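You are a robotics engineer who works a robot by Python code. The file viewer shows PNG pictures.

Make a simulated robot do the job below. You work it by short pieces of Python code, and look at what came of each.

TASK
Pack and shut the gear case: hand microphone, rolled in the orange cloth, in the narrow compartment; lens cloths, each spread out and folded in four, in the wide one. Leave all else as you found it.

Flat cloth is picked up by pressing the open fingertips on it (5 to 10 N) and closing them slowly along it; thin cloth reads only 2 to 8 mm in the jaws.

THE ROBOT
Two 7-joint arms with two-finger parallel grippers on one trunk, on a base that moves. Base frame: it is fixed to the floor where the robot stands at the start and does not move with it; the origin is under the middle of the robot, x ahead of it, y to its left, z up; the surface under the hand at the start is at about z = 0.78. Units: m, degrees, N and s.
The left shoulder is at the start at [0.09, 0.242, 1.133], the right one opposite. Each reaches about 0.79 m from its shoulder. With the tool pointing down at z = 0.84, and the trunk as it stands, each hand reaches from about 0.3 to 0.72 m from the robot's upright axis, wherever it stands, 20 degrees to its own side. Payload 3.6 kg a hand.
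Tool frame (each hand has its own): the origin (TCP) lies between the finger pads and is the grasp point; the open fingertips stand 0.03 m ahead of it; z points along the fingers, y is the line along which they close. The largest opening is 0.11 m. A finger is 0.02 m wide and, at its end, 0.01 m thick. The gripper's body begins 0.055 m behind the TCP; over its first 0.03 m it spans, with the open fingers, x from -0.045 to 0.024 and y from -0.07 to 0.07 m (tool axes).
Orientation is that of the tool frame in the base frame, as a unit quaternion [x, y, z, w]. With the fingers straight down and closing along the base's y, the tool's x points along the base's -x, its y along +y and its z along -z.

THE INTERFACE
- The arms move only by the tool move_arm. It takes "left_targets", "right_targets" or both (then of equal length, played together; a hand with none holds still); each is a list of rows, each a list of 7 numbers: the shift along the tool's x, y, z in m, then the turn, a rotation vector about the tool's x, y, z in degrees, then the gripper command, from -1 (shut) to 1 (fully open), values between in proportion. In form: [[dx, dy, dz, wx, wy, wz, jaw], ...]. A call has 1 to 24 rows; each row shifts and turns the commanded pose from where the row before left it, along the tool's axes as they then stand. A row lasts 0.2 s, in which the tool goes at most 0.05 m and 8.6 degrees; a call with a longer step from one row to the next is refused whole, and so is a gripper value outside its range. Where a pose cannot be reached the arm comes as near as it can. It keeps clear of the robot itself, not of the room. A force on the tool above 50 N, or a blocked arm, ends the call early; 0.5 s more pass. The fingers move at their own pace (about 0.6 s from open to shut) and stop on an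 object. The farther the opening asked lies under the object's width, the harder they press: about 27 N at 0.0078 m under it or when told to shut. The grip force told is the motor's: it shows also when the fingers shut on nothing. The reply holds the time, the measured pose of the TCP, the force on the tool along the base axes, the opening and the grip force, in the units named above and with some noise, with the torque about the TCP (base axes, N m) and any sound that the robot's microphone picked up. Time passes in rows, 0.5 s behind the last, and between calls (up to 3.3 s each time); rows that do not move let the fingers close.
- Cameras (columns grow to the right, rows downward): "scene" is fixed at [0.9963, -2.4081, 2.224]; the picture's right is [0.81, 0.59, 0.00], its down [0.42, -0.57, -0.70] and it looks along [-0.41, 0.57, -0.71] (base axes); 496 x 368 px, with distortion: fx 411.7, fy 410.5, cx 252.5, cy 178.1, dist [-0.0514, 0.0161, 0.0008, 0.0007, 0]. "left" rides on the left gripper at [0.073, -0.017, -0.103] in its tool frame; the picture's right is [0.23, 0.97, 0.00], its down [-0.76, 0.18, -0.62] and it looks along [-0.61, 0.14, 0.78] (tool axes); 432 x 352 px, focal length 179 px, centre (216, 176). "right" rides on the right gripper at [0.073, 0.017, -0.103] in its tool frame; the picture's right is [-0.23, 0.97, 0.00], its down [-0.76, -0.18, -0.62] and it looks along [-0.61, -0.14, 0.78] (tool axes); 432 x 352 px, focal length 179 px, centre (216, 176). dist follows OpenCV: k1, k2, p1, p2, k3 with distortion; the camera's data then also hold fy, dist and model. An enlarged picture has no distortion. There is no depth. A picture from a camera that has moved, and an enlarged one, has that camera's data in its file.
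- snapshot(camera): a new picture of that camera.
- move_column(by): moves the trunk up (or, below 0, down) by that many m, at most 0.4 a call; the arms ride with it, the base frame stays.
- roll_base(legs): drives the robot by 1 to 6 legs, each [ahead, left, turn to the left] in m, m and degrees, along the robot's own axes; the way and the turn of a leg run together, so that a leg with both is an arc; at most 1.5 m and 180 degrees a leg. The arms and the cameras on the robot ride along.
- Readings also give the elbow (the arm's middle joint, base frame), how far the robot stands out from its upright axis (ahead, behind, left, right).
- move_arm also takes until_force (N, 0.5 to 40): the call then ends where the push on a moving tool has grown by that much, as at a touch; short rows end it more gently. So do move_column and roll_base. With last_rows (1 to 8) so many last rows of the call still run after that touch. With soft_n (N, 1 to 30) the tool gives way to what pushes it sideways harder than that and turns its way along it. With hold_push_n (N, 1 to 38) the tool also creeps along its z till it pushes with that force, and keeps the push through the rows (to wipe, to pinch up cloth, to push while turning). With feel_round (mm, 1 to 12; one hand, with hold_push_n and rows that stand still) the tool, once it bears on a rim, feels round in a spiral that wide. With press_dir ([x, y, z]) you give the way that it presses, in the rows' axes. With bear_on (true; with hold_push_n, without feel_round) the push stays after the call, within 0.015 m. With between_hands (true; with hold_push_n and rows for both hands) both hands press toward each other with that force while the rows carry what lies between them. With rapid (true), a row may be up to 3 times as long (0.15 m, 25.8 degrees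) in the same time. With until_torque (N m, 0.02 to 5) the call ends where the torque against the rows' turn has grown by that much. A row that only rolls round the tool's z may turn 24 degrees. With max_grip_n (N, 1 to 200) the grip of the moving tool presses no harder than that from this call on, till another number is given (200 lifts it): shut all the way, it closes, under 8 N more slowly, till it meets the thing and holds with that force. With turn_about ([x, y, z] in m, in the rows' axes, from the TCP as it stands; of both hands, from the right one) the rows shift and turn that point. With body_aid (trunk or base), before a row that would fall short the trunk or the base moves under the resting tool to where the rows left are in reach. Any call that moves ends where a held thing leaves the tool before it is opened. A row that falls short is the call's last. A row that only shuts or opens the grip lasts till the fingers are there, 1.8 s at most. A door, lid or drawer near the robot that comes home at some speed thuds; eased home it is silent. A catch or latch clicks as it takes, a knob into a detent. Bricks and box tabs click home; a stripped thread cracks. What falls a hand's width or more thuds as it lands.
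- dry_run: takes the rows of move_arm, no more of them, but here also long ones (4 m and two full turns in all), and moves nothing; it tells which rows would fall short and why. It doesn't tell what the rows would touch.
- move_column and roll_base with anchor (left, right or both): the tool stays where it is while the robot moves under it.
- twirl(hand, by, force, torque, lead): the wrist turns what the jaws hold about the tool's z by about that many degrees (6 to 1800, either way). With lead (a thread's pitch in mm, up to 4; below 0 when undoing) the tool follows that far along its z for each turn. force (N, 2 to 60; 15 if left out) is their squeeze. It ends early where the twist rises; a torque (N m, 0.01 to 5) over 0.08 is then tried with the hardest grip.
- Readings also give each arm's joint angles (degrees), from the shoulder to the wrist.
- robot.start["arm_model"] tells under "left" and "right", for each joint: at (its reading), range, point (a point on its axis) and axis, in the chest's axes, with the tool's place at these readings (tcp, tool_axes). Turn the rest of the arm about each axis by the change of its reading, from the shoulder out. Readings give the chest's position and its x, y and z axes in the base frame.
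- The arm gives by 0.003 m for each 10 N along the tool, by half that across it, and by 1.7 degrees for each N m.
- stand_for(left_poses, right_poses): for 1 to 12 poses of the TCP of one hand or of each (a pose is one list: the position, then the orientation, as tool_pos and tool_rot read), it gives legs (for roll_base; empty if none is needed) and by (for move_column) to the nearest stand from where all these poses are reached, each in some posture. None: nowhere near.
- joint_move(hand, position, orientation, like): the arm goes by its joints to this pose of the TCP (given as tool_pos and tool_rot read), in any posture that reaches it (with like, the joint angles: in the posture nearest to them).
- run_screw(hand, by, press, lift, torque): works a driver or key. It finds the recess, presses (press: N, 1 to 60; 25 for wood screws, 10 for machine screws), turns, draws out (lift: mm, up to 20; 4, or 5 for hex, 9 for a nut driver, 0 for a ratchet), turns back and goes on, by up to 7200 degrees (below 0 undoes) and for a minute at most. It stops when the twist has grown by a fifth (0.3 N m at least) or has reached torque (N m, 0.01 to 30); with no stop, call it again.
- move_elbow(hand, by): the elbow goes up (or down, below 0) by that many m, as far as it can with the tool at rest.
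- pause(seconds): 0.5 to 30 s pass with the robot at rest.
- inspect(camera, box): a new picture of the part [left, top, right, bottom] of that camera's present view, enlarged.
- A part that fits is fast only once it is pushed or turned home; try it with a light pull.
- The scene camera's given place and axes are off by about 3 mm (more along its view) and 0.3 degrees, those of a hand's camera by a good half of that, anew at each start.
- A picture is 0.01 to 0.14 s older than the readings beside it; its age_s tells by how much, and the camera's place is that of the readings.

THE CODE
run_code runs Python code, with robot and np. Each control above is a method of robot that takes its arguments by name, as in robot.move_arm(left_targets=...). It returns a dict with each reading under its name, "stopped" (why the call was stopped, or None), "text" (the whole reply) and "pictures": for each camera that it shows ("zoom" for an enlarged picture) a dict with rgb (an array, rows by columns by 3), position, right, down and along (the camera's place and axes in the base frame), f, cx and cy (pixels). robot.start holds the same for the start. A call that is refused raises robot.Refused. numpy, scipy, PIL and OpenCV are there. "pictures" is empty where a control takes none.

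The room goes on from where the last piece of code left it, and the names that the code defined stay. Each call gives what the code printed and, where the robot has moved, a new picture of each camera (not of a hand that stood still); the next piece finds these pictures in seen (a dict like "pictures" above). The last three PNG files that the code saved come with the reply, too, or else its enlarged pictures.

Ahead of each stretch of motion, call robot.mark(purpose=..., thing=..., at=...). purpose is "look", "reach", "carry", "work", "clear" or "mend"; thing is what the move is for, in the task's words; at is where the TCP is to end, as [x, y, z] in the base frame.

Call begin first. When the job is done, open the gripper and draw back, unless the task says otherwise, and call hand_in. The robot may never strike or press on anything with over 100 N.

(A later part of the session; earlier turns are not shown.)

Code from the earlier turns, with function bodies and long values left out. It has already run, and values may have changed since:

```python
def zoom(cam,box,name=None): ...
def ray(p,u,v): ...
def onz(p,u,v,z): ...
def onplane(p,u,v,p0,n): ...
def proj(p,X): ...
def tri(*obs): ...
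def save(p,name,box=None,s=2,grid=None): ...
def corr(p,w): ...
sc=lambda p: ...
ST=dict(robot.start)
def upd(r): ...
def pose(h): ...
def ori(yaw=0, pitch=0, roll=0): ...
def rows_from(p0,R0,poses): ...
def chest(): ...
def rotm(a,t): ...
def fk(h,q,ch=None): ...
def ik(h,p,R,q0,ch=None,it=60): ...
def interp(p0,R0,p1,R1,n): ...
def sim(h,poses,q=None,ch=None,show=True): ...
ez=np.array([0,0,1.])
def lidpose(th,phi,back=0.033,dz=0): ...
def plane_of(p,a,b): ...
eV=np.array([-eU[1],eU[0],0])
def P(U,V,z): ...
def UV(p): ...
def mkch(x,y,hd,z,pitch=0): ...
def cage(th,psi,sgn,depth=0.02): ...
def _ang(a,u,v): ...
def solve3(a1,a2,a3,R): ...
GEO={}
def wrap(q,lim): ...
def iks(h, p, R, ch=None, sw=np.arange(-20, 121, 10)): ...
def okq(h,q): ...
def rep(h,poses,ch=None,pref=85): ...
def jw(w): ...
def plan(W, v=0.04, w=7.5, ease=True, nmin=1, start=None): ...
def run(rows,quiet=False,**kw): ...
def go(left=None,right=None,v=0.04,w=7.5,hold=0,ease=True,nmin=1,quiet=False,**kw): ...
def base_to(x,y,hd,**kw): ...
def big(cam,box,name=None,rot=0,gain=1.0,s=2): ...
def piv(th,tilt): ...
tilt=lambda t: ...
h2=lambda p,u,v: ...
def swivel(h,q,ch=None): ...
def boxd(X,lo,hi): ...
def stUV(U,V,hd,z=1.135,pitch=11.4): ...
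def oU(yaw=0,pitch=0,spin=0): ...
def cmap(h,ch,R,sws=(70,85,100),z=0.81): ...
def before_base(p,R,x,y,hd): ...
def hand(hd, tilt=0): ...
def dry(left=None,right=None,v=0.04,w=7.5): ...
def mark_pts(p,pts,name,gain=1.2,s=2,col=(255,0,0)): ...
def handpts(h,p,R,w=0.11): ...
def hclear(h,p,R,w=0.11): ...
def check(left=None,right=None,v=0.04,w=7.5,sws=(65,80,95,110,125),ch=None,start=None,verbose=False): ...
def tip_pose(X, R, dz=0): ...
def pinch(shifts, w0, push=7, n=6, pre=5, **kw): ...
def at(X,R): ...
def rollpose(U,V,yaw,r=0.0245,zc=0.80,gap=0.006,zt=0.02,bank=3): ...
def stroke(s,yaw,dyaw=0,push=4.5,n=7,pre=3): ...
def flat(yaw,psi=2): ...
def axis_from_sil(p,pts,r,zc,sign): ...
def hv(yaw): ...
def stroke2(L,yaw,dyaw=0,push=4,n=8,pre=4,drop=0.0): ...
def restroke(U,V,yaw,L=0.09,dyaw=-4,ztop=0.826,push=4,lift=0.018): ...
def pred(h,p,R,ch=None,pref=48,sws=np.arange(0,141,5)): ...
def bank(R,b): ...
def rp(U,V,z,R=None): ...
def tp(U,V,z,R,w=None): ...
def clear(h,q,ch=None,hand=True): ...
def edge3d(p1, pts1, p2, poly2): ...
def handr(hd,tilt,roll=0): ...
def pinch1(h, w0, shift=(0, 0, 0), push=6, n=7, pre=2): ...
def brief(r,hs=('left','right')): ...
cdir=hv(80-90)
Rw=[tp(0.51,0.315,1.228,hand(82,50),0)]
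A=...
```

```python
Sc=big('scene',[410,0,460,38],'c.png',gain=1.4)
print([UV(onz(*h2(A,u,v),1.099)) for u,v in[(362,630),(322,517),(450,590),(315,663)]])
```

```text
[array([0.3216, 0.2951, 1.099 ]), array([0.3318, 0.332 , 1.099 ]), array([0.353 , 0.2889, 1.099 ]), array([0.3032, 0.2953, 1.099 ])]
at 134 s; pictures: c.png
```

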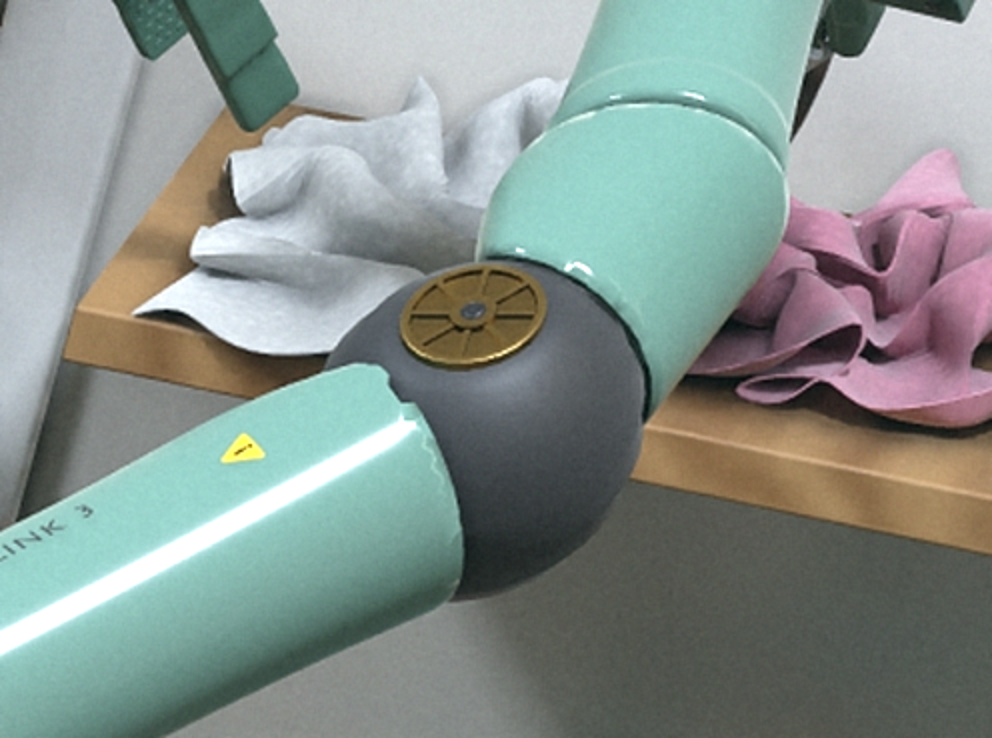

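```python
RA=handr(60,30,-2.5);gA=P(0.3305,0.312,1.098)
robot.mark(purpose="reach",thing="grey lens cloth",at=list(tip_pose(gA,RA)))
Lw=[(tip_pose(gA,RA,0.035),handr(56,32,-2),jw(0.034)),(tip_pose(gA,RA,0.009),RA,jw(0.032))]
check(Lw);rep('left',[Lw[-1]])
if dry(Lw):
    r=go(Lw,v=0.025)
    A=big('left',[150,90,280,190],'a.png',gain=1.4)
```

```text
left 4 rows; arm {80: np.float64(0.04), 95: np.float64(0.044), 110: np.float64(0.062), 125: np.float64(0.095)} hand shelf/case/lid/table/wall [0.01  0.44  9.    0.385 0.141] noIK []
[0.326 0.306 1.137] d=0.337 sw 85..140 @95 q=[ 122   53  -79  123  137 -137  -34] elbUV=[0.05 0.39 1.21]
  left tip [0.335  0.3185 1.111 ] F [-0.5, -0.3, -0.3] w 0.0328 g 0.1 q [ 133   53  -91  123  133 -126  -41] elb [0.037 0.385 1.24 ] clr 0.051
at 135 s; pictures: scene, left, a.png
```

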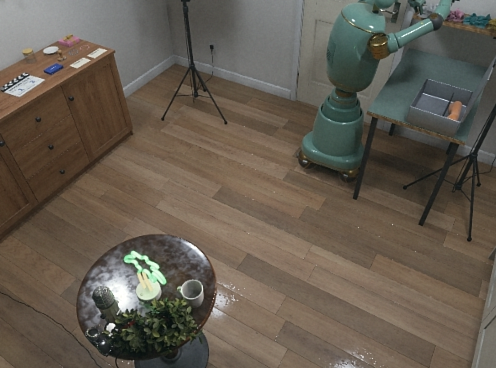

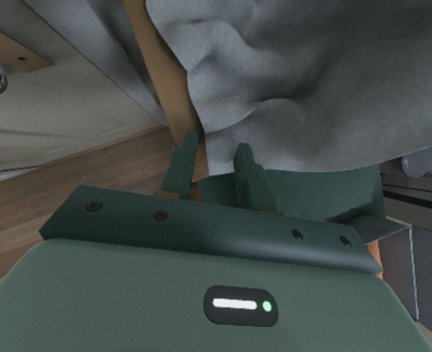

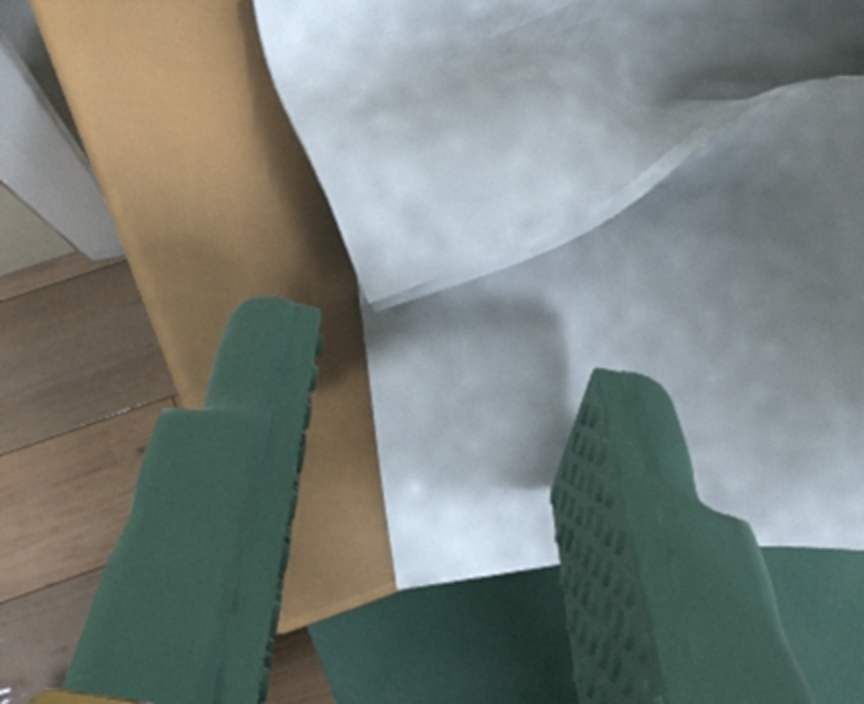

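```python
def pinch1(h,w0,shift=(0,0,0),push=6,n=7,pre=2,adj=(0,0,0),depth=0.016):
    p,R=pose(h)
    r=go(**{h:[(p+np.array(adj)-ez*0.005,R,jw(w0)),(p+np.array(adj)-ez*depth,R,jw(w0))]},v=0.005,ease=False,until_force=3,quiet=True)
    p,R=pose(h);d=R.inv().apply(np.array(shift,float))/n
    rows=[[0,0,0,0,0,0,jw(w0)]]*pre+[[*map(float,d),0,0,0,jw(w0*(1-(k+1)/n))] for k in range(n)]+[[0,0,0,0,0,0,-1]]*2
    return run({h:rows},hold_push_n=push,press_dir=[float(x) for x in R.inv().apply([0,0,-1])])
r=pinch1('left',0.032,shift=hv(-30)*0.012,adj=-hv(60)*0.002)
A=big('left',[150,90,280,190],'a.png',gain=1.4)
```

```text
STOPPED: stopped in row 4 (left hand): the force on the tool changed by as much as was asked; the commanded pose now li
  left tip [0.333  0.317  1.1042] F [0.0, -0.4, 0.2] w 0.0328 g 0.0 q [ 132   54  -91  125  132 -125  -41] elb [0.036 0.386 1.237] clr 0.050
  left tip [0.3437 0.3108 1.1039] F [-0.1, -0.5, 5.2] w 0.0017 g 26.6 q [ 132   51  -91  123  131 -125  -40] elb [0.049 0.384 1.24 ] clr 0.053
at 139 s; pictures: scene, left, a.png
```

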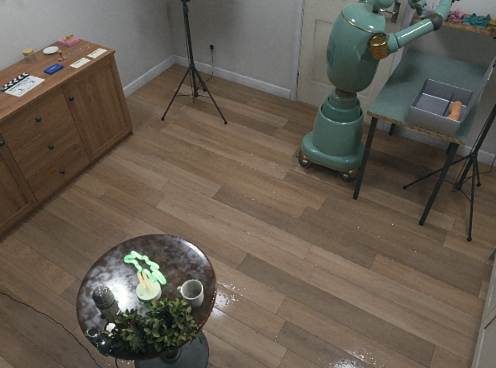

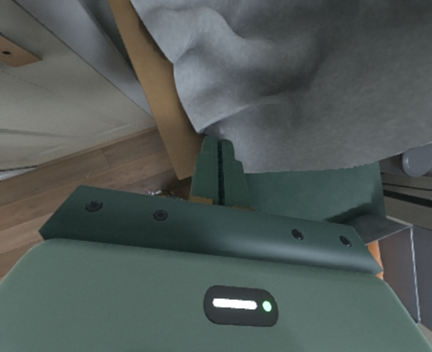

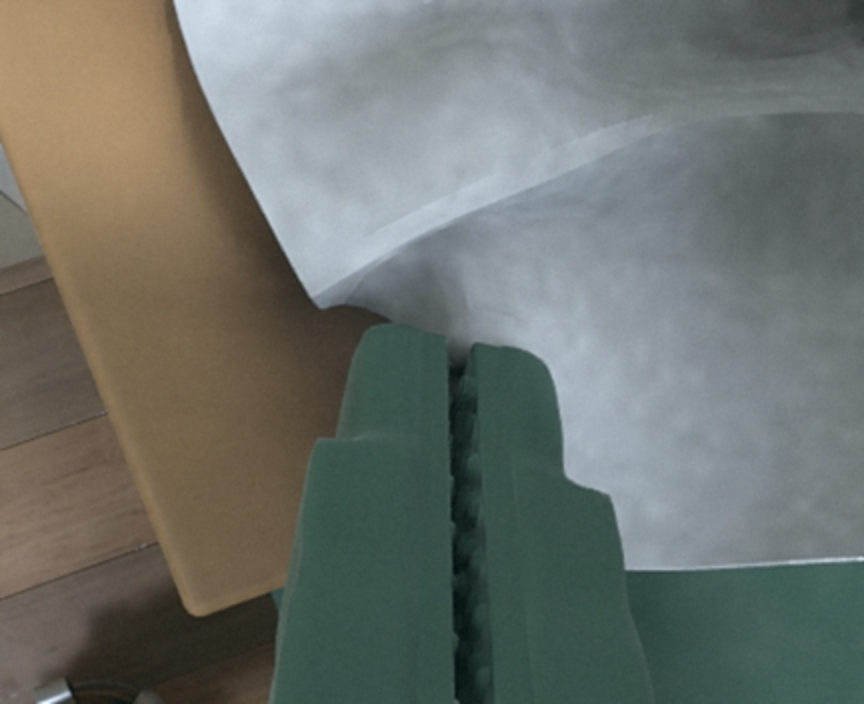

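```python
robot.mark(purpose="carry",thing="grey lens cloth",at=list(P(0.58,0.16,1.15)))
Lw=[tp(0.325,0.30,1.17,hand(60,32),0),tp(0.30,0.255,1.22,hand(58,36),0),tp(0.325,0.18,1.18,hand(58,32),0),tp(0.375,0.165,1.12,hand(60,25),0)]
Rw=[tp(0.512,0.30,1.235,hand(84,50),0),tp(0.505,0.25,1.235,hand(87,47),0),tp(0.538,0.175,1.185,hand(90,40),0),tp(0.592,0.16,1.12,hand(90,36),0)]
check(Lw,Rw,sws=(65,80,95,110,125))
if dry(Lw,Rw):
    r=go(Lw,Rw,v=0.025,hold=2)
    Sc=big('scene',[395,0,480,90],'c.png',gain=1.3)
```

```text
left 9 rows; arm {95: np.float64(0.045), 110: np.float64(0.056), 125: np.float64(0.076)} hand shelf/case/lid/table/wall [0.024 0.35  9.    0.398 0.153] noIK [2, 3, 4, 5, 6, 7, 8]
right 9 rows; arm {65: np.float64(0.283), 80: np.float64(0.241), 95: np.float64(0.241), 110: np.float64(0.241), 125: np.float64(0.241)} hand shelf/case/lid/table/wall [0.128 0.303 9.    0.387 0.179] noIK []
hands apart 0.057
  left tip [0.3754 0.1654 1.1178] F [0.0, 0.0, 0.1] w 0.0017 g 26.6 q [ 142   26  -95  116  146 -118  -26] elb [0.142 0.307 1.321] clr 0.130
  right tip [0.5923 0.1601 1.1198] F [-0.3, 0.0, -0.3] w 0.0017 g 27.7 q [ 115   25  -80   81 -105   84  -22] elb [ 0.575 -0.244  1.207]
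at 143 s; pictures: scene, right, left, c.png
```

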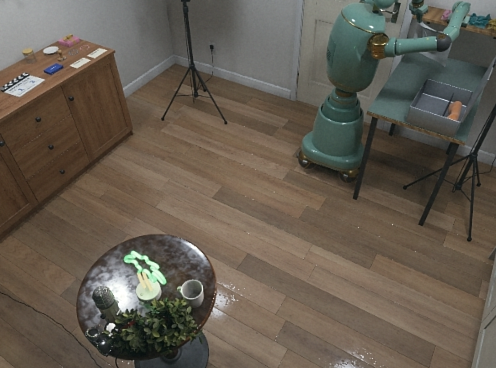

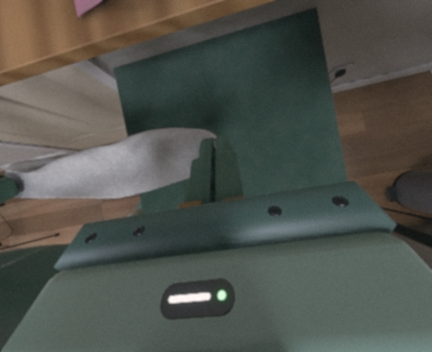

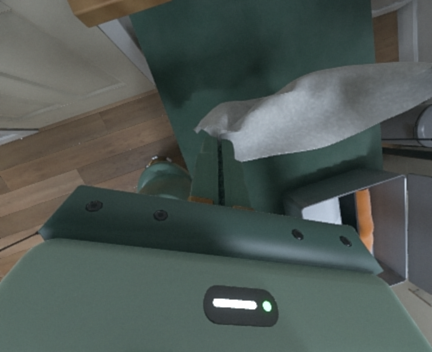

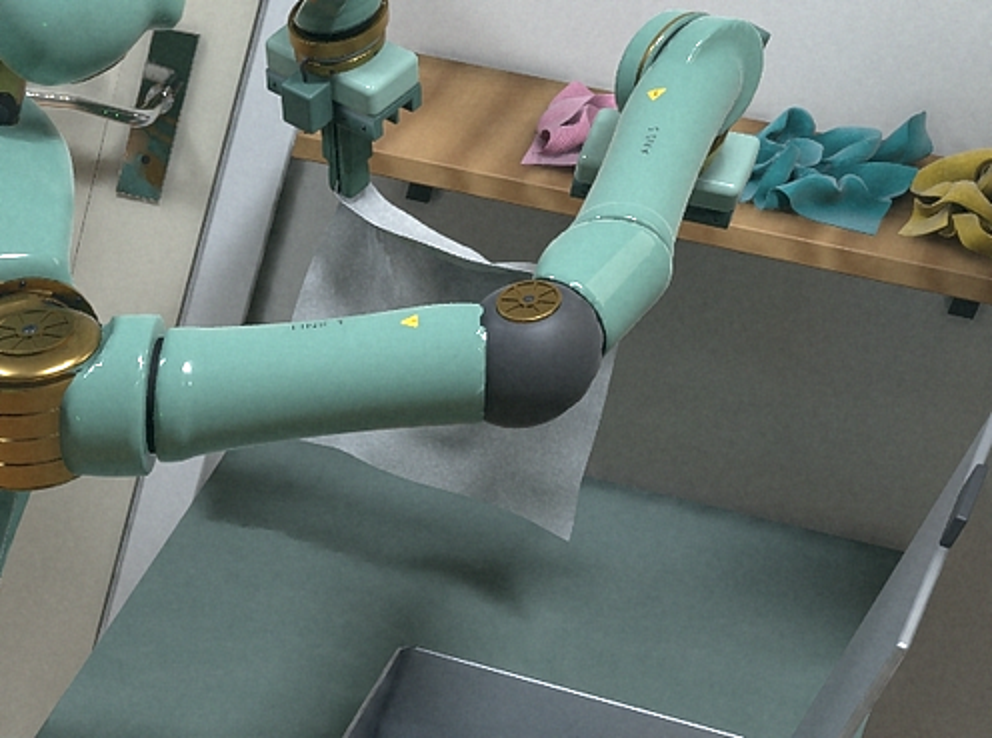

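```python
for u,v in[(570,540),(300,440),(292,320),(340,200),(610,360),(420,245),(500,265)]: print(UV(onplane(*h2(Sc,u,v),P(0,0.165,0),eV)))
A=big('left',[150,40,432,200],'a.png',gain=1.3)
B=big('right',[0,90,260,230],'b.png',gain=1.3)
```

```text
[0.6126 0.165  0.8792]
[0.3889 0.165  0.9075]
[0.3569 0.165  1.0036]
[0.3676 0.165  1.1049]
[0.5956 0.165  1.0284]
[0.4352 0.165  1.0839]
[0.4966 0.165  1.0818]
at 147 s; pictures: a.png, b.png
```

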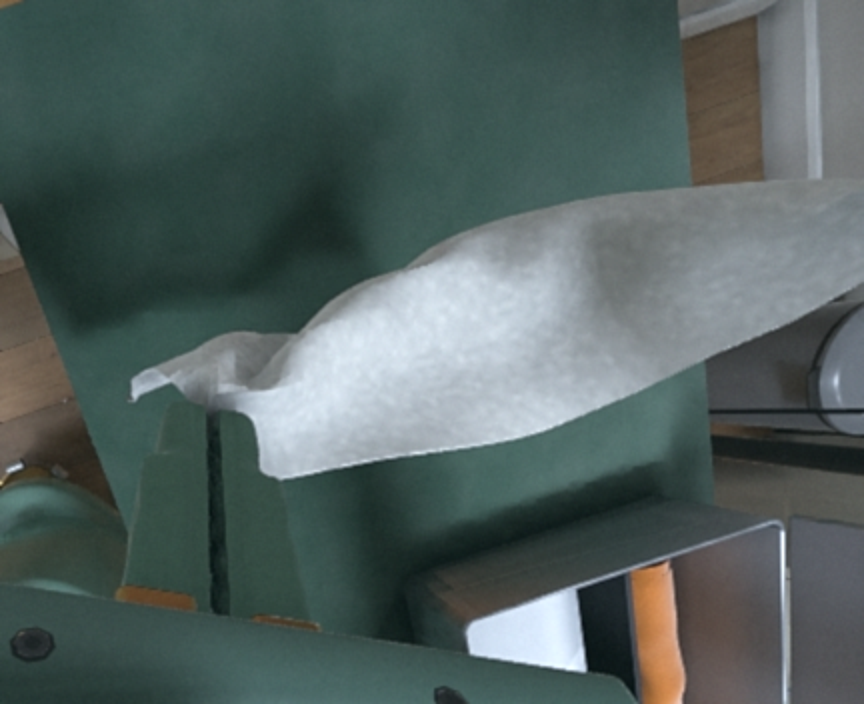

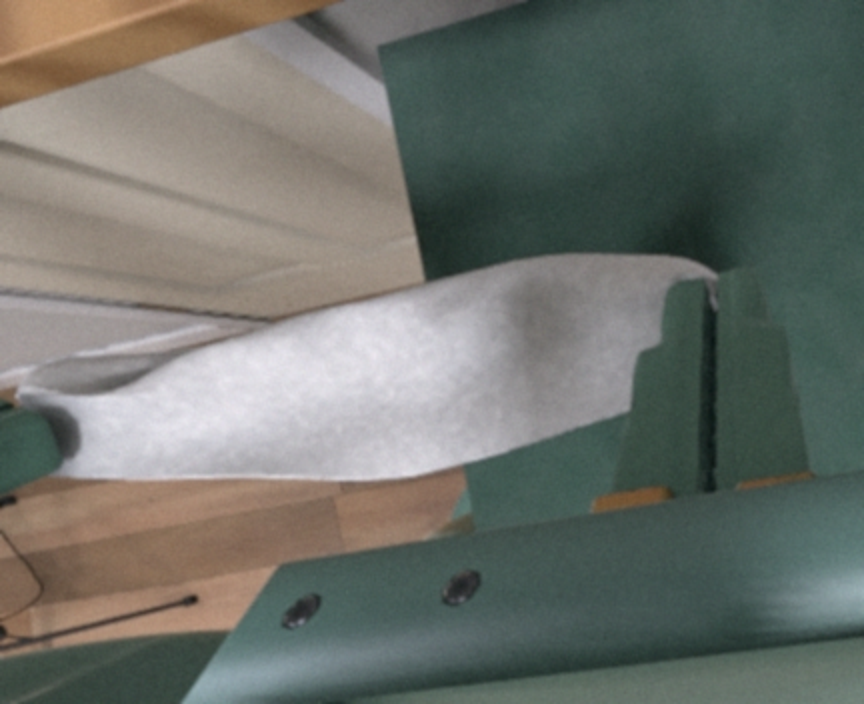

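```python
UL,UR=0.372,0.597
def laypath(V0,V1,z0,z1,UL,UR,n=5):
    Lw=[];Rw=[]
    for k in range(1,n+1):
        a=k/n;V=V0+(V1-V0)*a;z=z0+(z1-z0)*a
        Lw.append(tp(UL,V,z,hand(62+8*a,24*(1-a)+2*a),0));Rw.append(tp(UR,V,z,hand(91+3*a,32*(1-a)+3*a),0))
    return Lw,Rw
robot.mark(purpose="work",thing="grey lens cloth, spread out",at=list(P(UR,0.01,0.82)))
L0=[tp(UL,0.215,1.08,hand(61,25),0),tp(UL,0.252,1.028,hand(62,24),0)];R0=[tp(UR,0.215,1.08,hand(90,34),0),tp(UR,0.252,1.028,hand(91,32),0)]
Lw,Rw=laypath(0.252,0.008,1.028,0.79,UL,UR)
check(L0+Lw,R0+Rw,sws=(80,95,110,125,140))
if dry(L0+Lw,R0+Rw):
    r=go(L0,R0,v=0.022,hold=2)
    Sc=big('scene',[395,20,480,105],'c.png',gain=1.3)
```

```text
left 13 rows; arm {80: np.float64(0.1), 95: np.float64(0.015), 110: np.float64(0.005), 125: np.float64(-0.012), 140: np.float64(0.024)} hand shelf/case/lid/table/wall [0.03  0.114 0.39  0.098 0.198] noIK []
right 13 rows; arm {80: np.float64(0.148), 95: np.float64(0.148), 110: np.float64(0.148), 125: np.float64(0.148), 140: np.float64(0.148)} hand shelf/case/lid/table/wall [0.053 0.009 0.184 0.098 0.231] noIK []
hands apart 0.083
  left tip [0.372  0.2523 1.0277] F [-0.4, 0.3, -0.1] w 0.0017 g 27.5 q [ 126   40  -98  123  127 -117  -31] elb [0.117 0.37  1.235] clr 0.067
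  right tip [0.5979 0.2518 1.0278] F [-0.2, -0.3, -0.2] w 0.0017 g 27.1 q [ 108    6  -85   56 -106   79  -30] elb [ 0.54  -0.145  1.171]
at 149 s; pictures: scene, right, left, c.png
```

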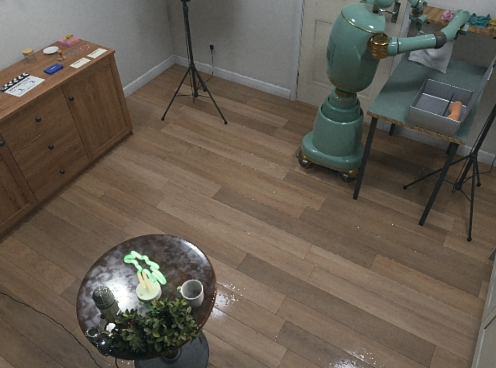

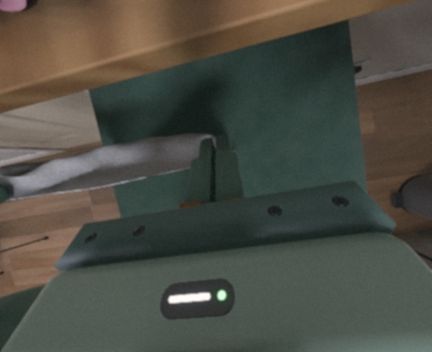

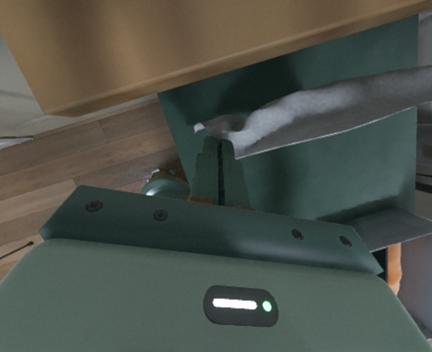

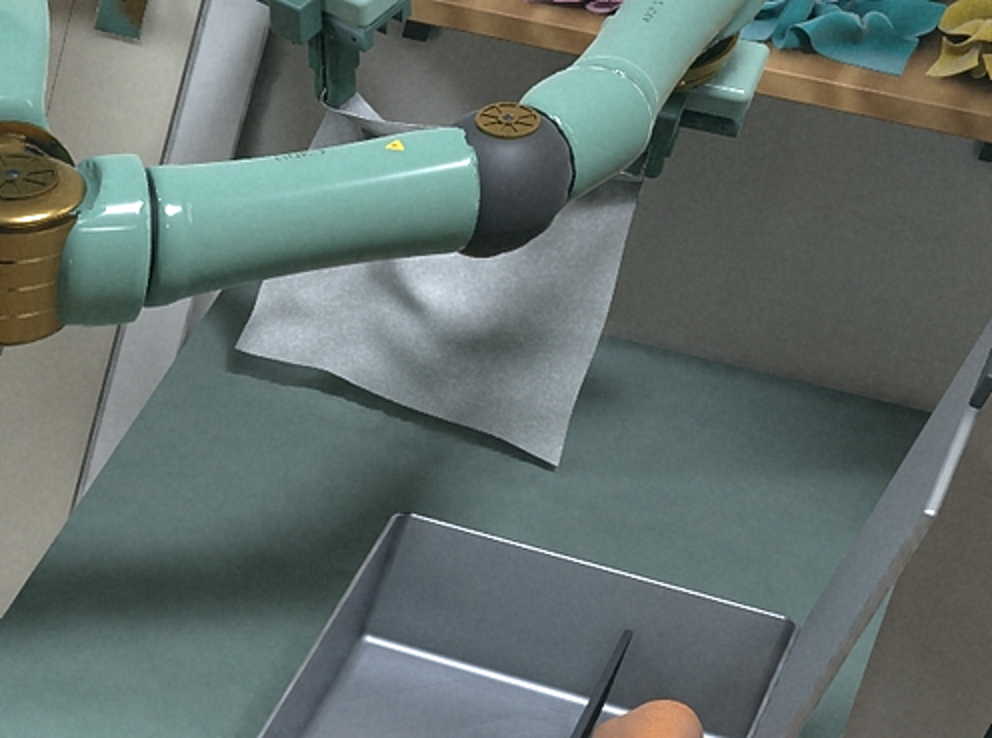

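```python
print([UV(onplane(*h2(Sc,u,v),P(0,0.255,0),eV)) for u,v in[(236,349),(556,465)]],swivel('left',ST['left_joint angles']))
check(Lw,None,sws=(80,95,105,115,125),verbose=True,v=0.025)
```

```text
[array([0.3472, 0.255 , 0.8069]), array([0.6091, 0.255 , 0.7774])] 120.58331749302202
0 [0.366 0.233 1.047] d0.338 {105: np.float64(0.06), 115: np.float64(0.06), 125: np.float64(0.07)} [0.03 0.32 9.   0.3  0.21]
1 [0.367 0.216 1.03 ] d0.335 {105: np.float64(0.06), 115: np.float64(0.07), 125: np.float64(0.08)} [0.05 0.3  9.   0.29 0.22]
2 [0.367 0.199 1.014] d0.333 {105: np.float64(0.05), 115: np.float64(0.06), 125: np.float64(0.08)} [0.05 0.28 9.   0.27 0.23]
3 [0.368 0.182 0.997] d0.332 {95: np.float64(0.02), 105: np.float64(0.03), 115: np.float64(0.05), 125: np.float64(0.07)} [0.05 0.26 9.   0.26 0.25]
4 [0.368 0.166 0.98 ] d0.333 {95: np.float64(0.02), 105: np.float64(0.02), 115: np.float64(0.04), 125: np.float64(0.06)} [0.06 0.24 9.   0.24 0.26]
5 [0.369 0.149 0.963] d0.334 {95: np.float64(0.02), 105: np.float64(0.02), 115: np.float64(0.03), 125: np.float64(0.05)} [0.07 0.22 9.   0.23 0.28]
6 [0.369 0.132 0.946] d0.336 {95: np.float64(0.02), 105: np.float64(0.01), 115: np.float64(0.02), 125: np.float64(0.04)} [0.09 0.2  9.   0.21 0.29]
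7 [0.369 0.115 0.93 ] d0.340 {95: np.float64(0.02), 105: np.float64(0.01), 115: np.float64(0.01), 125: np.float64(0.03)} [0.11 0.19 9.   0.2  0.3 ]
8 [0.37  0.099 0.913] d0.344 {95: np.float64(0.02), 105: np.float64(0.01), 115: np.float64(0.01), 125: np.float64(0.02)} [0.12 0.17 9.   0.18 0.32]
9 [0.37  0.082 0.896] d0.350 {95: np.float64(0.03), 105: np.float64(0.01), 115: np.float64(0.0), 125: np.float64(0.02)} [0.14 0.15 9.   0.17 0.33]
10 [0.371 0.065 0.879] d0.356 {95: np.float64(0.04), 105: np.float64(0.01), 115: np.float64(0.0), 125: np.float64(0.01)} [0.16 0.14 9.   0.15 0.35]
11 [0.371 0.049 0.862] d0.364 {80: np.float64(0.1), 95: np.float64(0.05), 105: np.float64(0.02), 115: np.float64(0.0), 125: np.float64(-0.0)} [0.18 0.13 9.   0.14 0.36]
12 [0.371 0.032 0.845] d0.372 {80: np.float64(0.11), 95: np.float64(0.06), 105: np.float64(0.02), 115: np.float64(-0.0), 125: np.float64(-0.01)} [0.2  0.12 9.   0.12 0.37]
13 [0.371 0.015 0.828] d0.382 {80: np.float64(0.12), 95: np.float64(0.07), 105: np.float64(0.03), 115: np.float64(-0.0), 125: np.float64(-0.01)} [0.22 0.12 0.45 0.11 0.39]
14 [0.372 0.007 0.82 ] d0.386 {80: np.float64(0.13), 95: np.float64(0.07), 105: np.float64(0.03), 115: np.float64(0.0), 125: np.float64(-0.01)} [0.23 0.11 0.39 0.1  0.39]
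left 15 rows; arm {80: np.float64(0.1), 95: np.float64(0.015), 105: np.float64(0.011), 115: np.float64(-0.004), 125: np.float64(-0.011)} hand shelf/case/lid/table/wall [0.033 0.114 0.39  0.098 0.206] noIK []
at 149 s; pictures: none, as the robot has not moved
```

```python
SHU=0.47
def track(h,W,v=0.025,sws=(85,95,105,115,125),step=2,ch=None):
    rows,PO=plan({h:W},v)
    for i,(p,R,j) in list(enumerate(PO[h]))[::step]:
        d,res=iks(h,p,R,ch,sws);a={r[0]:r for r in res if okq(h,r[1])}
        print(i,np.round(UV(p),2),' '.join('%d:%3.0fmm j5=%d j6=%d|'%(k,1000*clear(h,a[k][1],ch,hand=False),a[k][1][4],a[k][1][5]) for k in a))
track('left',Lw)
q=sim('left',Lw)
```

```text
0 [0.37 0.23 1.05] 105: 60mm j5=134 j6=-141| 115: 63mm j5=128 j6=-125| 125: 73mm j5=125 j6=-111|
2 [0.37 0.2  1.01] 105: 45mm j5=134 j6=-141| 115: 64mm j5=127 j6=-125| 125: 78mm j5=124 j6=-111|
4 [0.37 0.17 0.98] 95: 15mm j5=144 j6=-161| 105: 24mm j5=131 j6=-139| 115: 42mm j5=125 j6=-123| 125: 64mm j5=122 j6=-110|
6 [0.37 0.13 0.95] 95: 16mm j5=135 j6=-154| 105: 14mm j5=126 j6=-135| 115: 24mm j5=121 j6=-120| 125: 44mm j5=118 j6=-107|
8 [0.37 0.1  0.91] 95: 23mm j5=126 j6=-146| 105: 11mm j5=120 j6=-130| 115:  9mm j5=116 j6=-116| 125: 24mm j5=114 j6=-103|
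10 [0.37 0.07 0.88] 85: 72mm j5=126 j6=-156| 95: 39mm j5=118 j6=-138| 105: 12mm j5=114 j6=-124| 115:  1mm j5=112 j6=-111| 125:  6mm j5=110 j6=-99|
12 [0.37 0.03 0.85] 85: 94mm j5=114 j6=-144| 95: 58mm j5=110 j6=-130| 105: 21mm j5=108 j6=-117| 115: -4mm j5=106 j6=-105| 125:-10mm j5=106 j6=-94|
14 [0.37 0.01 0.82] 85:110mm j5=106 j6=-136| 95: 70mm j5=104 j6=-124| 105: 32mm j5=103 j6=-112| 115:  0mm j5=103 j6=-101| 125: -9mm j5=103 j6=-90|
[0.3488 0.2261 1.0087] err 0.0000 q [ 121   33 -100  124  124 -112  -23] elb [0.123 0.37  1.221] wr [0.326 0.167 1.188]
[0.3542 0.1795 0.9618] err 0.0000 q [ 115   26 -101  124  120 -107  -16] elb [0.162 0.357 1.197] wr [0.337 0.133 1.145]
[0.3594 0.1329 0.9147] err 0.0000 q [ 109   19 -103  122  115 -103  -11] elb [0.198 0.339 1.163] wr [0.348 0.099 1.101]
[0.3645 0.0864 0.8674] err 0.0000 q [ 101   12 -104  118  109  -99   -7] elb [0.227 0.315 1.123] wr [0.358 0.066 1.056]
[0.3695 0.04   0.82  ] err 0.0000 q [  93    6 -106  111  103  -95   -6] elb [0.246 0.287 1.077] wr [0.368 0.034 1.01 ]
at 149 s; pictures: none, as the robot has not moved
```

```python
r=go(Lw[:2],Rw[:2],v=0.018)
s=swivel('left',ST['left_joint angles']);print('swivel',s)
Sc=big('scene',[395,20,480,105],'c.png',gain=1.3)
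```

```text
left tip [0.3724 0.1534 0.9334] F [0.0, -0.1, -0.2] w 0.0017 g 27.0 q [ 116   26 -101  124  120 -107  -16] elb [0.193 0.341 1.199] clr 0.056
  right tip [0.5966 0.1543 0.9324] F [-0.3, -0.2, -0.1] w 0.0017 g 27.5 q [ 104   20  -92   77 -110   81  -25] elb [ 0.575 -0.211  1.143] 
swivel 126.42877805380259
at 154 s; pictures: scene, right, left, c.png
```

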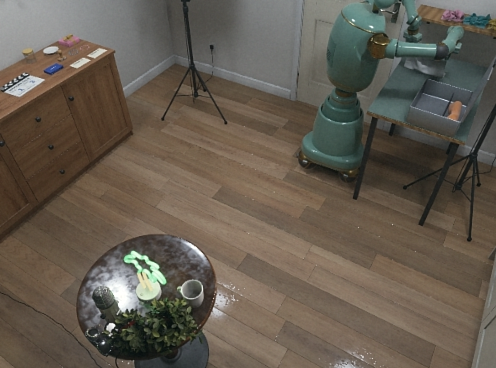

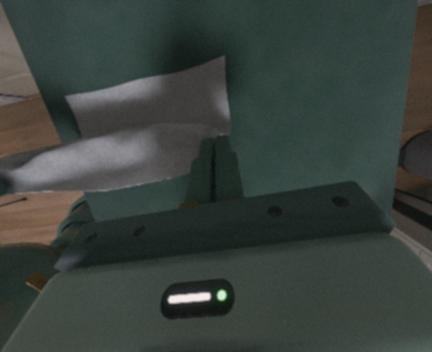

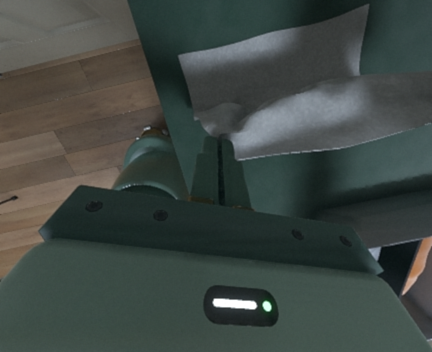

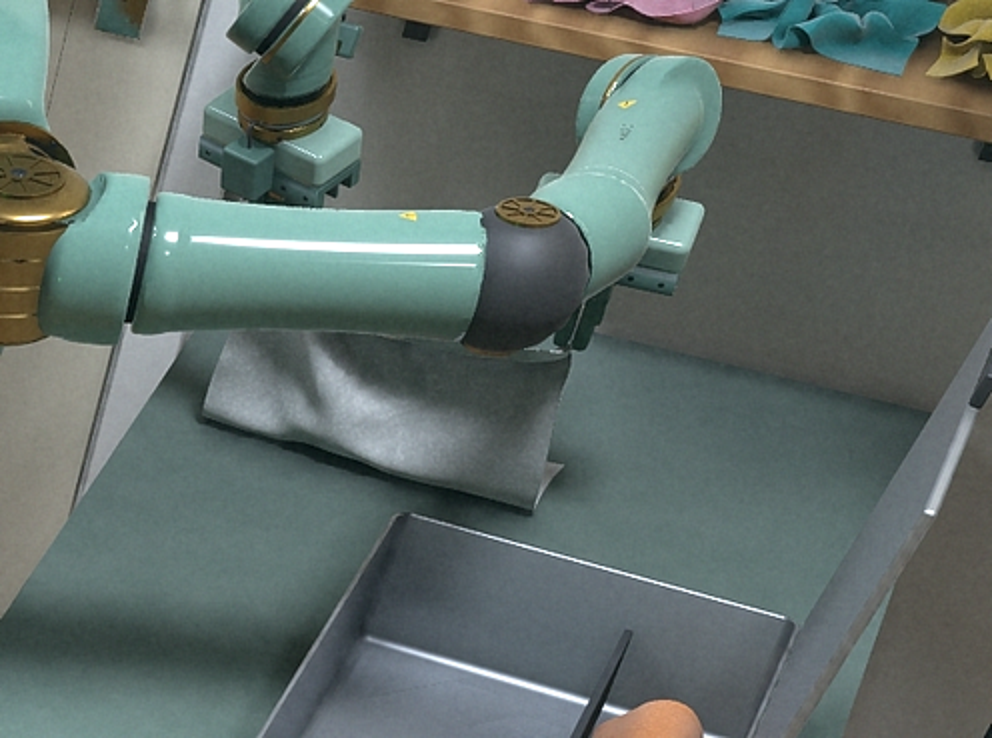

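```python
def simclear(h,W,q=None,ch=None,v=0.03,show=3,start=None):
    # least joint motion, with a soft push away from the limits as the real arm shows
    q=np.array(ST[h+'_joint angles'] if q is None else q,float);rows,PO=plan({h:W},v,start=start);g=GEO[h]['lim'];M=np.array([10,8,15,0,18,26,20.]);m=9;out=[]
    for i,(p,R,j) in enumerate(PO[h]):
        q,e,pts=ik(h,p,R,q,ch,20)
        for _ in range(4):
            vio=np.maximum(0,M-(q-g[:,0]))-np.maximum(0,M-(g[:,1]-q))
            if not vio.any(): break
            pp,RR,pts,axs=fk(h,q,ch);J=np.vstack([np.cross(axs,pp-pts).T,axs.T]);nv=np.linalg.svd(J)[2][-1]
            st=np.clip((nv@vio)/max(0.05,(nv**2)@(vio!=0)),-3,3);q,e,pts=ik(h,p,R,q+st*nv,ch,10)
        c=clear(h,q,ch,hand=False);out.append((c,e))
        if show and (i%show==0 or i==len(PO[h])-1): print('  ',i,np.round(UV(p),2),'err%.3f'%e,'sw%.0f'%swivel(h,q,ch),'clr%.0f'%(1000*c),np.round(q).astype(int),np.round(UV(pts[3]),2))
    out=np.array(out);print(h,'min clearance %.0f mm'%(1000*out[:,0].min()),'max err %.3f'%out[:,1].max(),'end swivel %.0f'%swivel(h,q,ch));return q
def elbow(h,by):
    r=upd(robot.move_elbow(hand=h,by=by));brief(r,(h,));print('swivel',round(swivel(h,ST[h+'_joint angles'])));return r
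r=elbow('left',-0.12)
q=simclear('left',Lw[2:],show=1)
```

```text
left tip [0.3728 0.1541 0.9336] F [-0.5, 0.1, -0.5] w 0.0017 g 26.5 q [  90   25  -75  124  135 -149    7] elb [0.2   0.341 1.079] clr 0.015
swivel 99
   0 [0.37 0.14 0.95] err0.000 sw102 clr14 [  92   25  -79  124  129 -141    2] [0.2  0.34 1.09]
   1 [0.37 0.12 0.93] err0.000 sw102 clr12 [  89   22  -81  123  126 -138    3] [0.21 0.33 1.07]
   2 [0.37 0.1  0.91] err0.000 sw100 clr15 [  86   19  -82  122  123 -137    4] [0.22 0.32 1.05]
   3 [0.37 0.08 0.89] err0.000 sw99 clr24 [  82   17  -82  120  119 -136    5] [0.23 0.3  1.03]
   4 [0.37 0.06 0.87] err0.000 sw96 clr40 [  78   14  -83  118  116 -135    5] [0.23 0.29 1.01]
   5 [0.37 0.04 0.85] err0.000 sw94 clr60 [  74   12  -83  116  112 -134    5] [0.23 0.27 0.99]
   6 [0.37 0.02 0.83] err0.000 sw91 clr83 [  70    9  -83  113  108 -132    4] [0.23 0.26 0.97]
   7 [0.37 0.01 0.82] err0.000 sw89 clr94 [  68    8  -83  112  106 -132    3] [0.23 0.25 0.96]
left min clearance 12 mm max err 0.000 end swivel 89
at 155 s; pictures: scene
```

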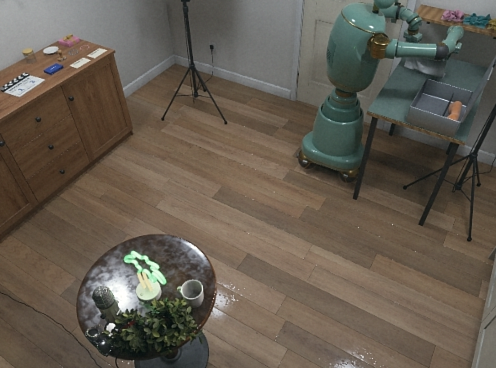

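```python
print([UV(onz(seen['left'],u,v,0.777)) for u,v in[(179,57),(369,5)]],[UV(onz(seen['right'],u,v,0.777)) for u,v in[(66,96),(226,55)]])
Lw[-1]=tp(UL,0.008,0.786,hand(70,2),0);Rw[-1]=tp(UR,0.008,0.786,hand(94,3),0)
if dry(Lw[2:],Rw[2:]):
    r=go(Lw[2:],Rw[2:],v=0.018,hold=2)
    Sc=big('scene',[390,45,465,105],'c.png',gain=1.3)
    A=big('left',[120,0,432,220],'a.png',gain=1.6)
    B=big('right',[0,0,300,220],'b.png',gain=1.6)
```

```text
[array([0.3481, 0.2524, 0.777 ]), array([0.6182, 0.2605, 0.777 ])] [array([0.3439, 0.2556, 0.777 ]), array([0.6175, 0.2623, 0.777 ])]
  left tip [0.3719 0.0069 0.7863] F [-1.0, 0.3, 2.1] w 0.0017 g 27.1 q [  66    8  -83  111  105 -133    2] elb [0.223 0.244 0.955] clr 0.101
  right tip [0.596  0.0089 0.7862] F [-0.2, 0.4, 1.3] w 0.0017 g 26.6 q [  96   32 -106   91 -118   81  -23] elb [ 0.588 -0.277  1.099]
at 158 s; pictures: scene, right, left, c.png, a.png, b.png
```

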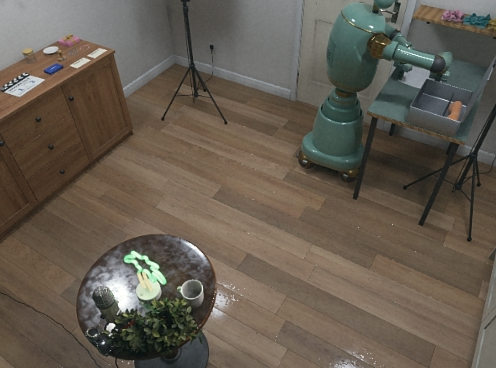

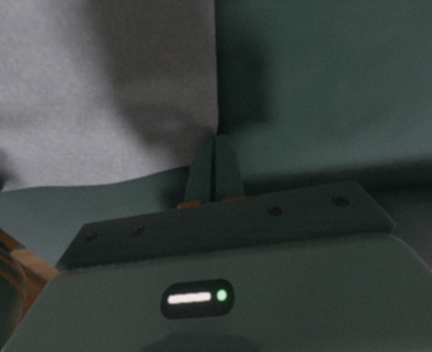

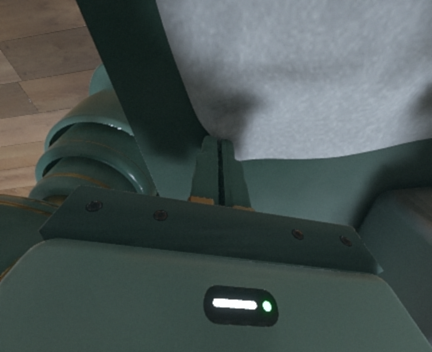

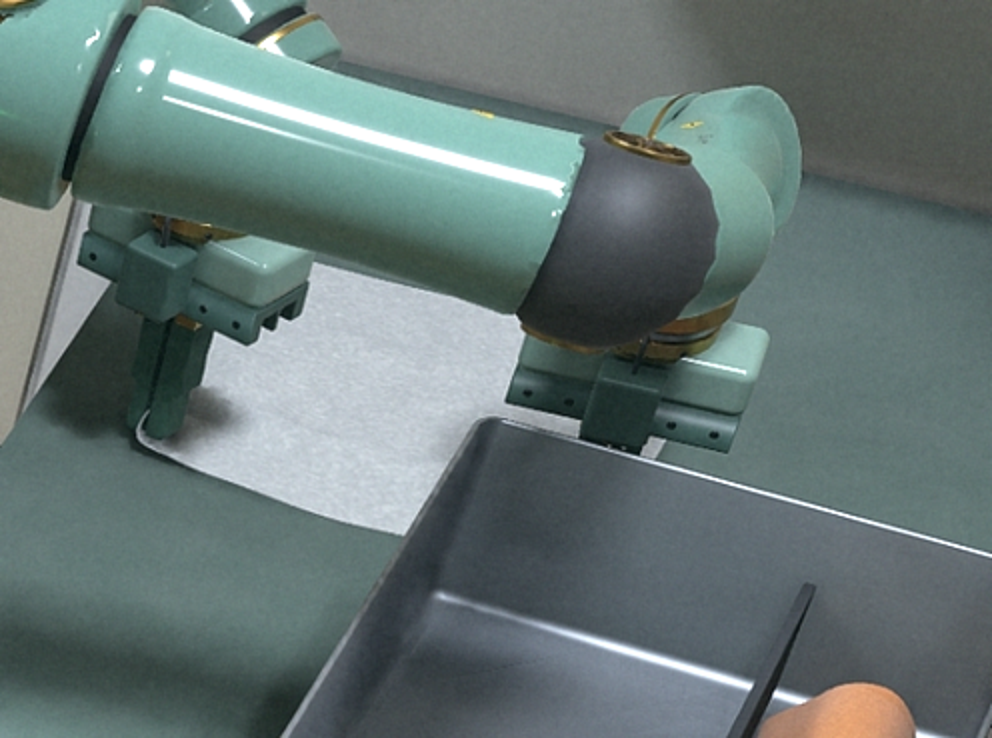

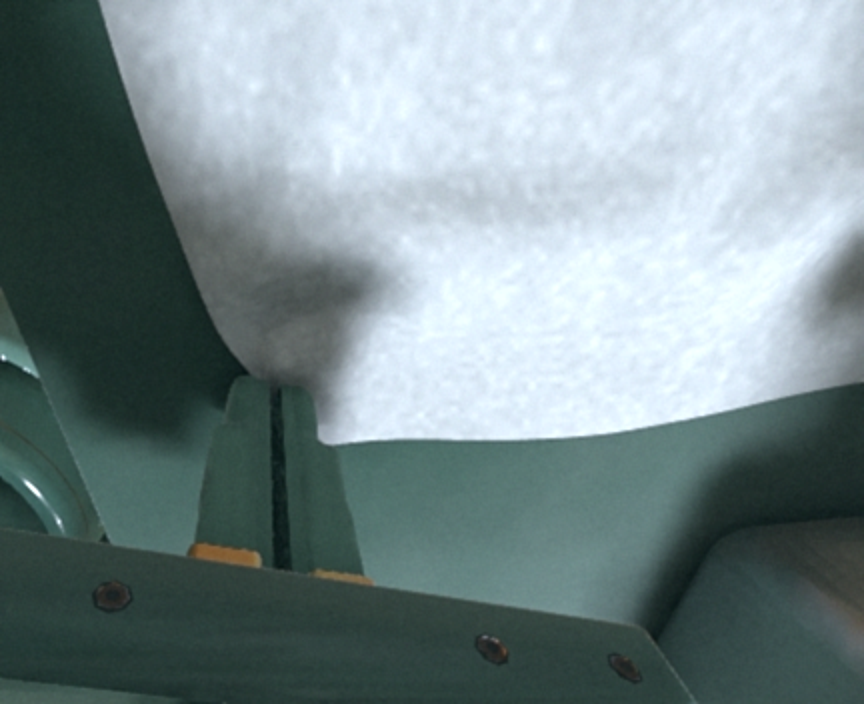

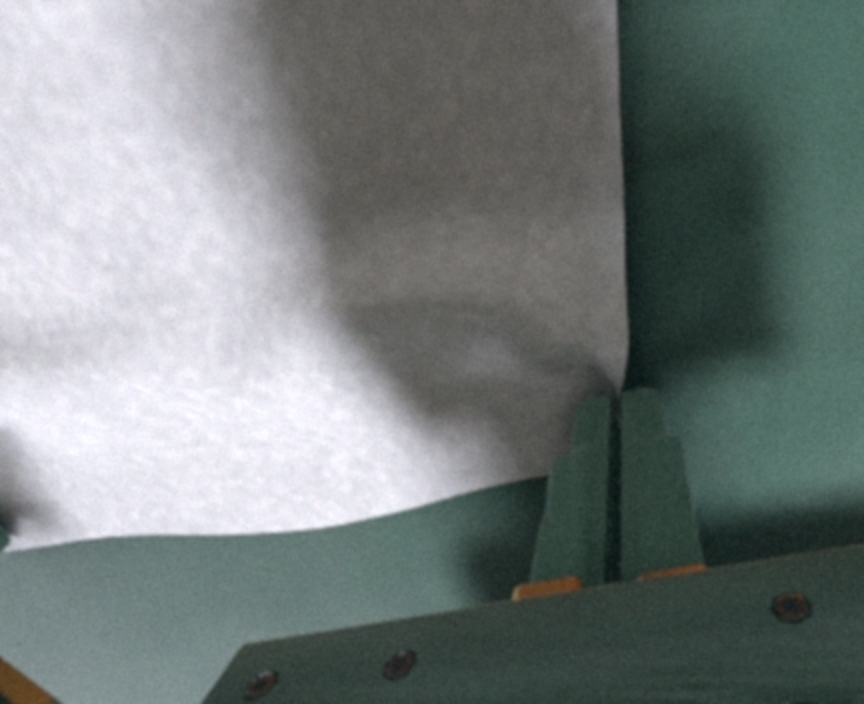

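```python
RL=hand(70,2);RR=hand(94,3)
Lw=[tp(UL-0.008,0.006,0.784,RL,0.012),tp(UL-0.028,0.004,0.784,RL,0.02)]
Rw=[tp(UR+0.008,0.008,0.784,RR,0.012),tp(UR+0.028,0.007,0.784,RR,0.02)]
Lw2=[tp(0.35,0.02,0.82,hand(60,5),0.03),tp(0.365,0.08,0.865,hand(25,14),0.036),tp(0.37,0.122,0.86,hand(0,20),0.036)]
Rw2=[tp(0.62,0.025,0.82,hand(85,2),0.03),tp(0.60,0.08,0.865,hand(35,0),0.036),tp(0.592,0.122,0.86,hand(0,10),0.036)]
simclear('left',Lw+Lw2,show=0);simclear('right',Rw+Rw2,show=4);check(Lw+Lw2,Rw+Rw2,sws=(90,))
if dry(Lw+Lw2,Rw+Rw2):
    robot.mark(purpose="clear",thing="grey lens cloth, spread out",at=list(P(0.625,0.007,0.814)))
    r=go(Lw,Rw,v=0.007,ease=False,quiet=True)
    robot.mark(purpose="reach",thing="grey lens cloth",at=list(P(0.59,0.122,0.81)))
    r=go(Lw2,Rw2,v=0.03)
    Sc=big('scene',[390,45,465,105],'c.png',gain=1.3)
    A=big('left',[40,0,432,260],'a.png',gain=1.3)
    B=big('right',[0,0,432,260],'b.png',gain=1.3)
```

```text
left min clearance 47 mm max err 0.000 end swivel 72
   0 [0.61 0.01 0.81] err0.000 sw107 clr259 [  96   31 -106   88 -117   81  -26] [ 0.59 -0.28  1.1 ]
   4 [0.61 0.04 0.87] err0.000 sw109 clr208 [ 101   25 -102   82 -116   91   -6] [ 0.58 -0.24  1.12]
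   8 [0.6  0.08 0.89] err0.000 sw109 clr173 [ 101   19  -99   77 -118   97   21] [ 0.57 -0.21  1.13]
   12 [0.59 0.11 0.89] err0.000 sw111 clr140 [ 100   13  -98   75 -126   98   55] [ 0.56 -0.18  1.12]
   14 [0.59 0.12 0.89] err0.000 sw113 clr125 [ 100   10  -98   73 -130  100   67] [ 0.55 -0.16  1.12]
right min clearance 125 mm max err 0.000 end swivel 113
left 15 rows; arm {90: np.float64(0.032)} hand shelf/case/lid/table/wall [0.144 0.13  0.405 0.092 0.308] noIK []
right 15 rows; arm {90: np.float64(0.125)} hand shelf/case/lid/table/wall [0.143 0.007 0.167 0.092 0.308] noIK []
hands apart 0.083
  left tip [0.3706 0.1228 0.8602] F [0.0, 0.5, 0.2] w 0.0353 g 0.0 q [  57   29  -60  134   97 -134  -82] elb [0.124 0.318 0.943] clr 0.085
  right tip [0.5913 0.1228 0.8603] F [-0.3, -0.1, 0.1] w 0.0361 g 0.1 q [ 100   10  -98   73 -130  100   67] elb [ 0.554 -0.164  1.118]
at 163 s; pictures: scene, right, left, c.png, a.png, b.png
```

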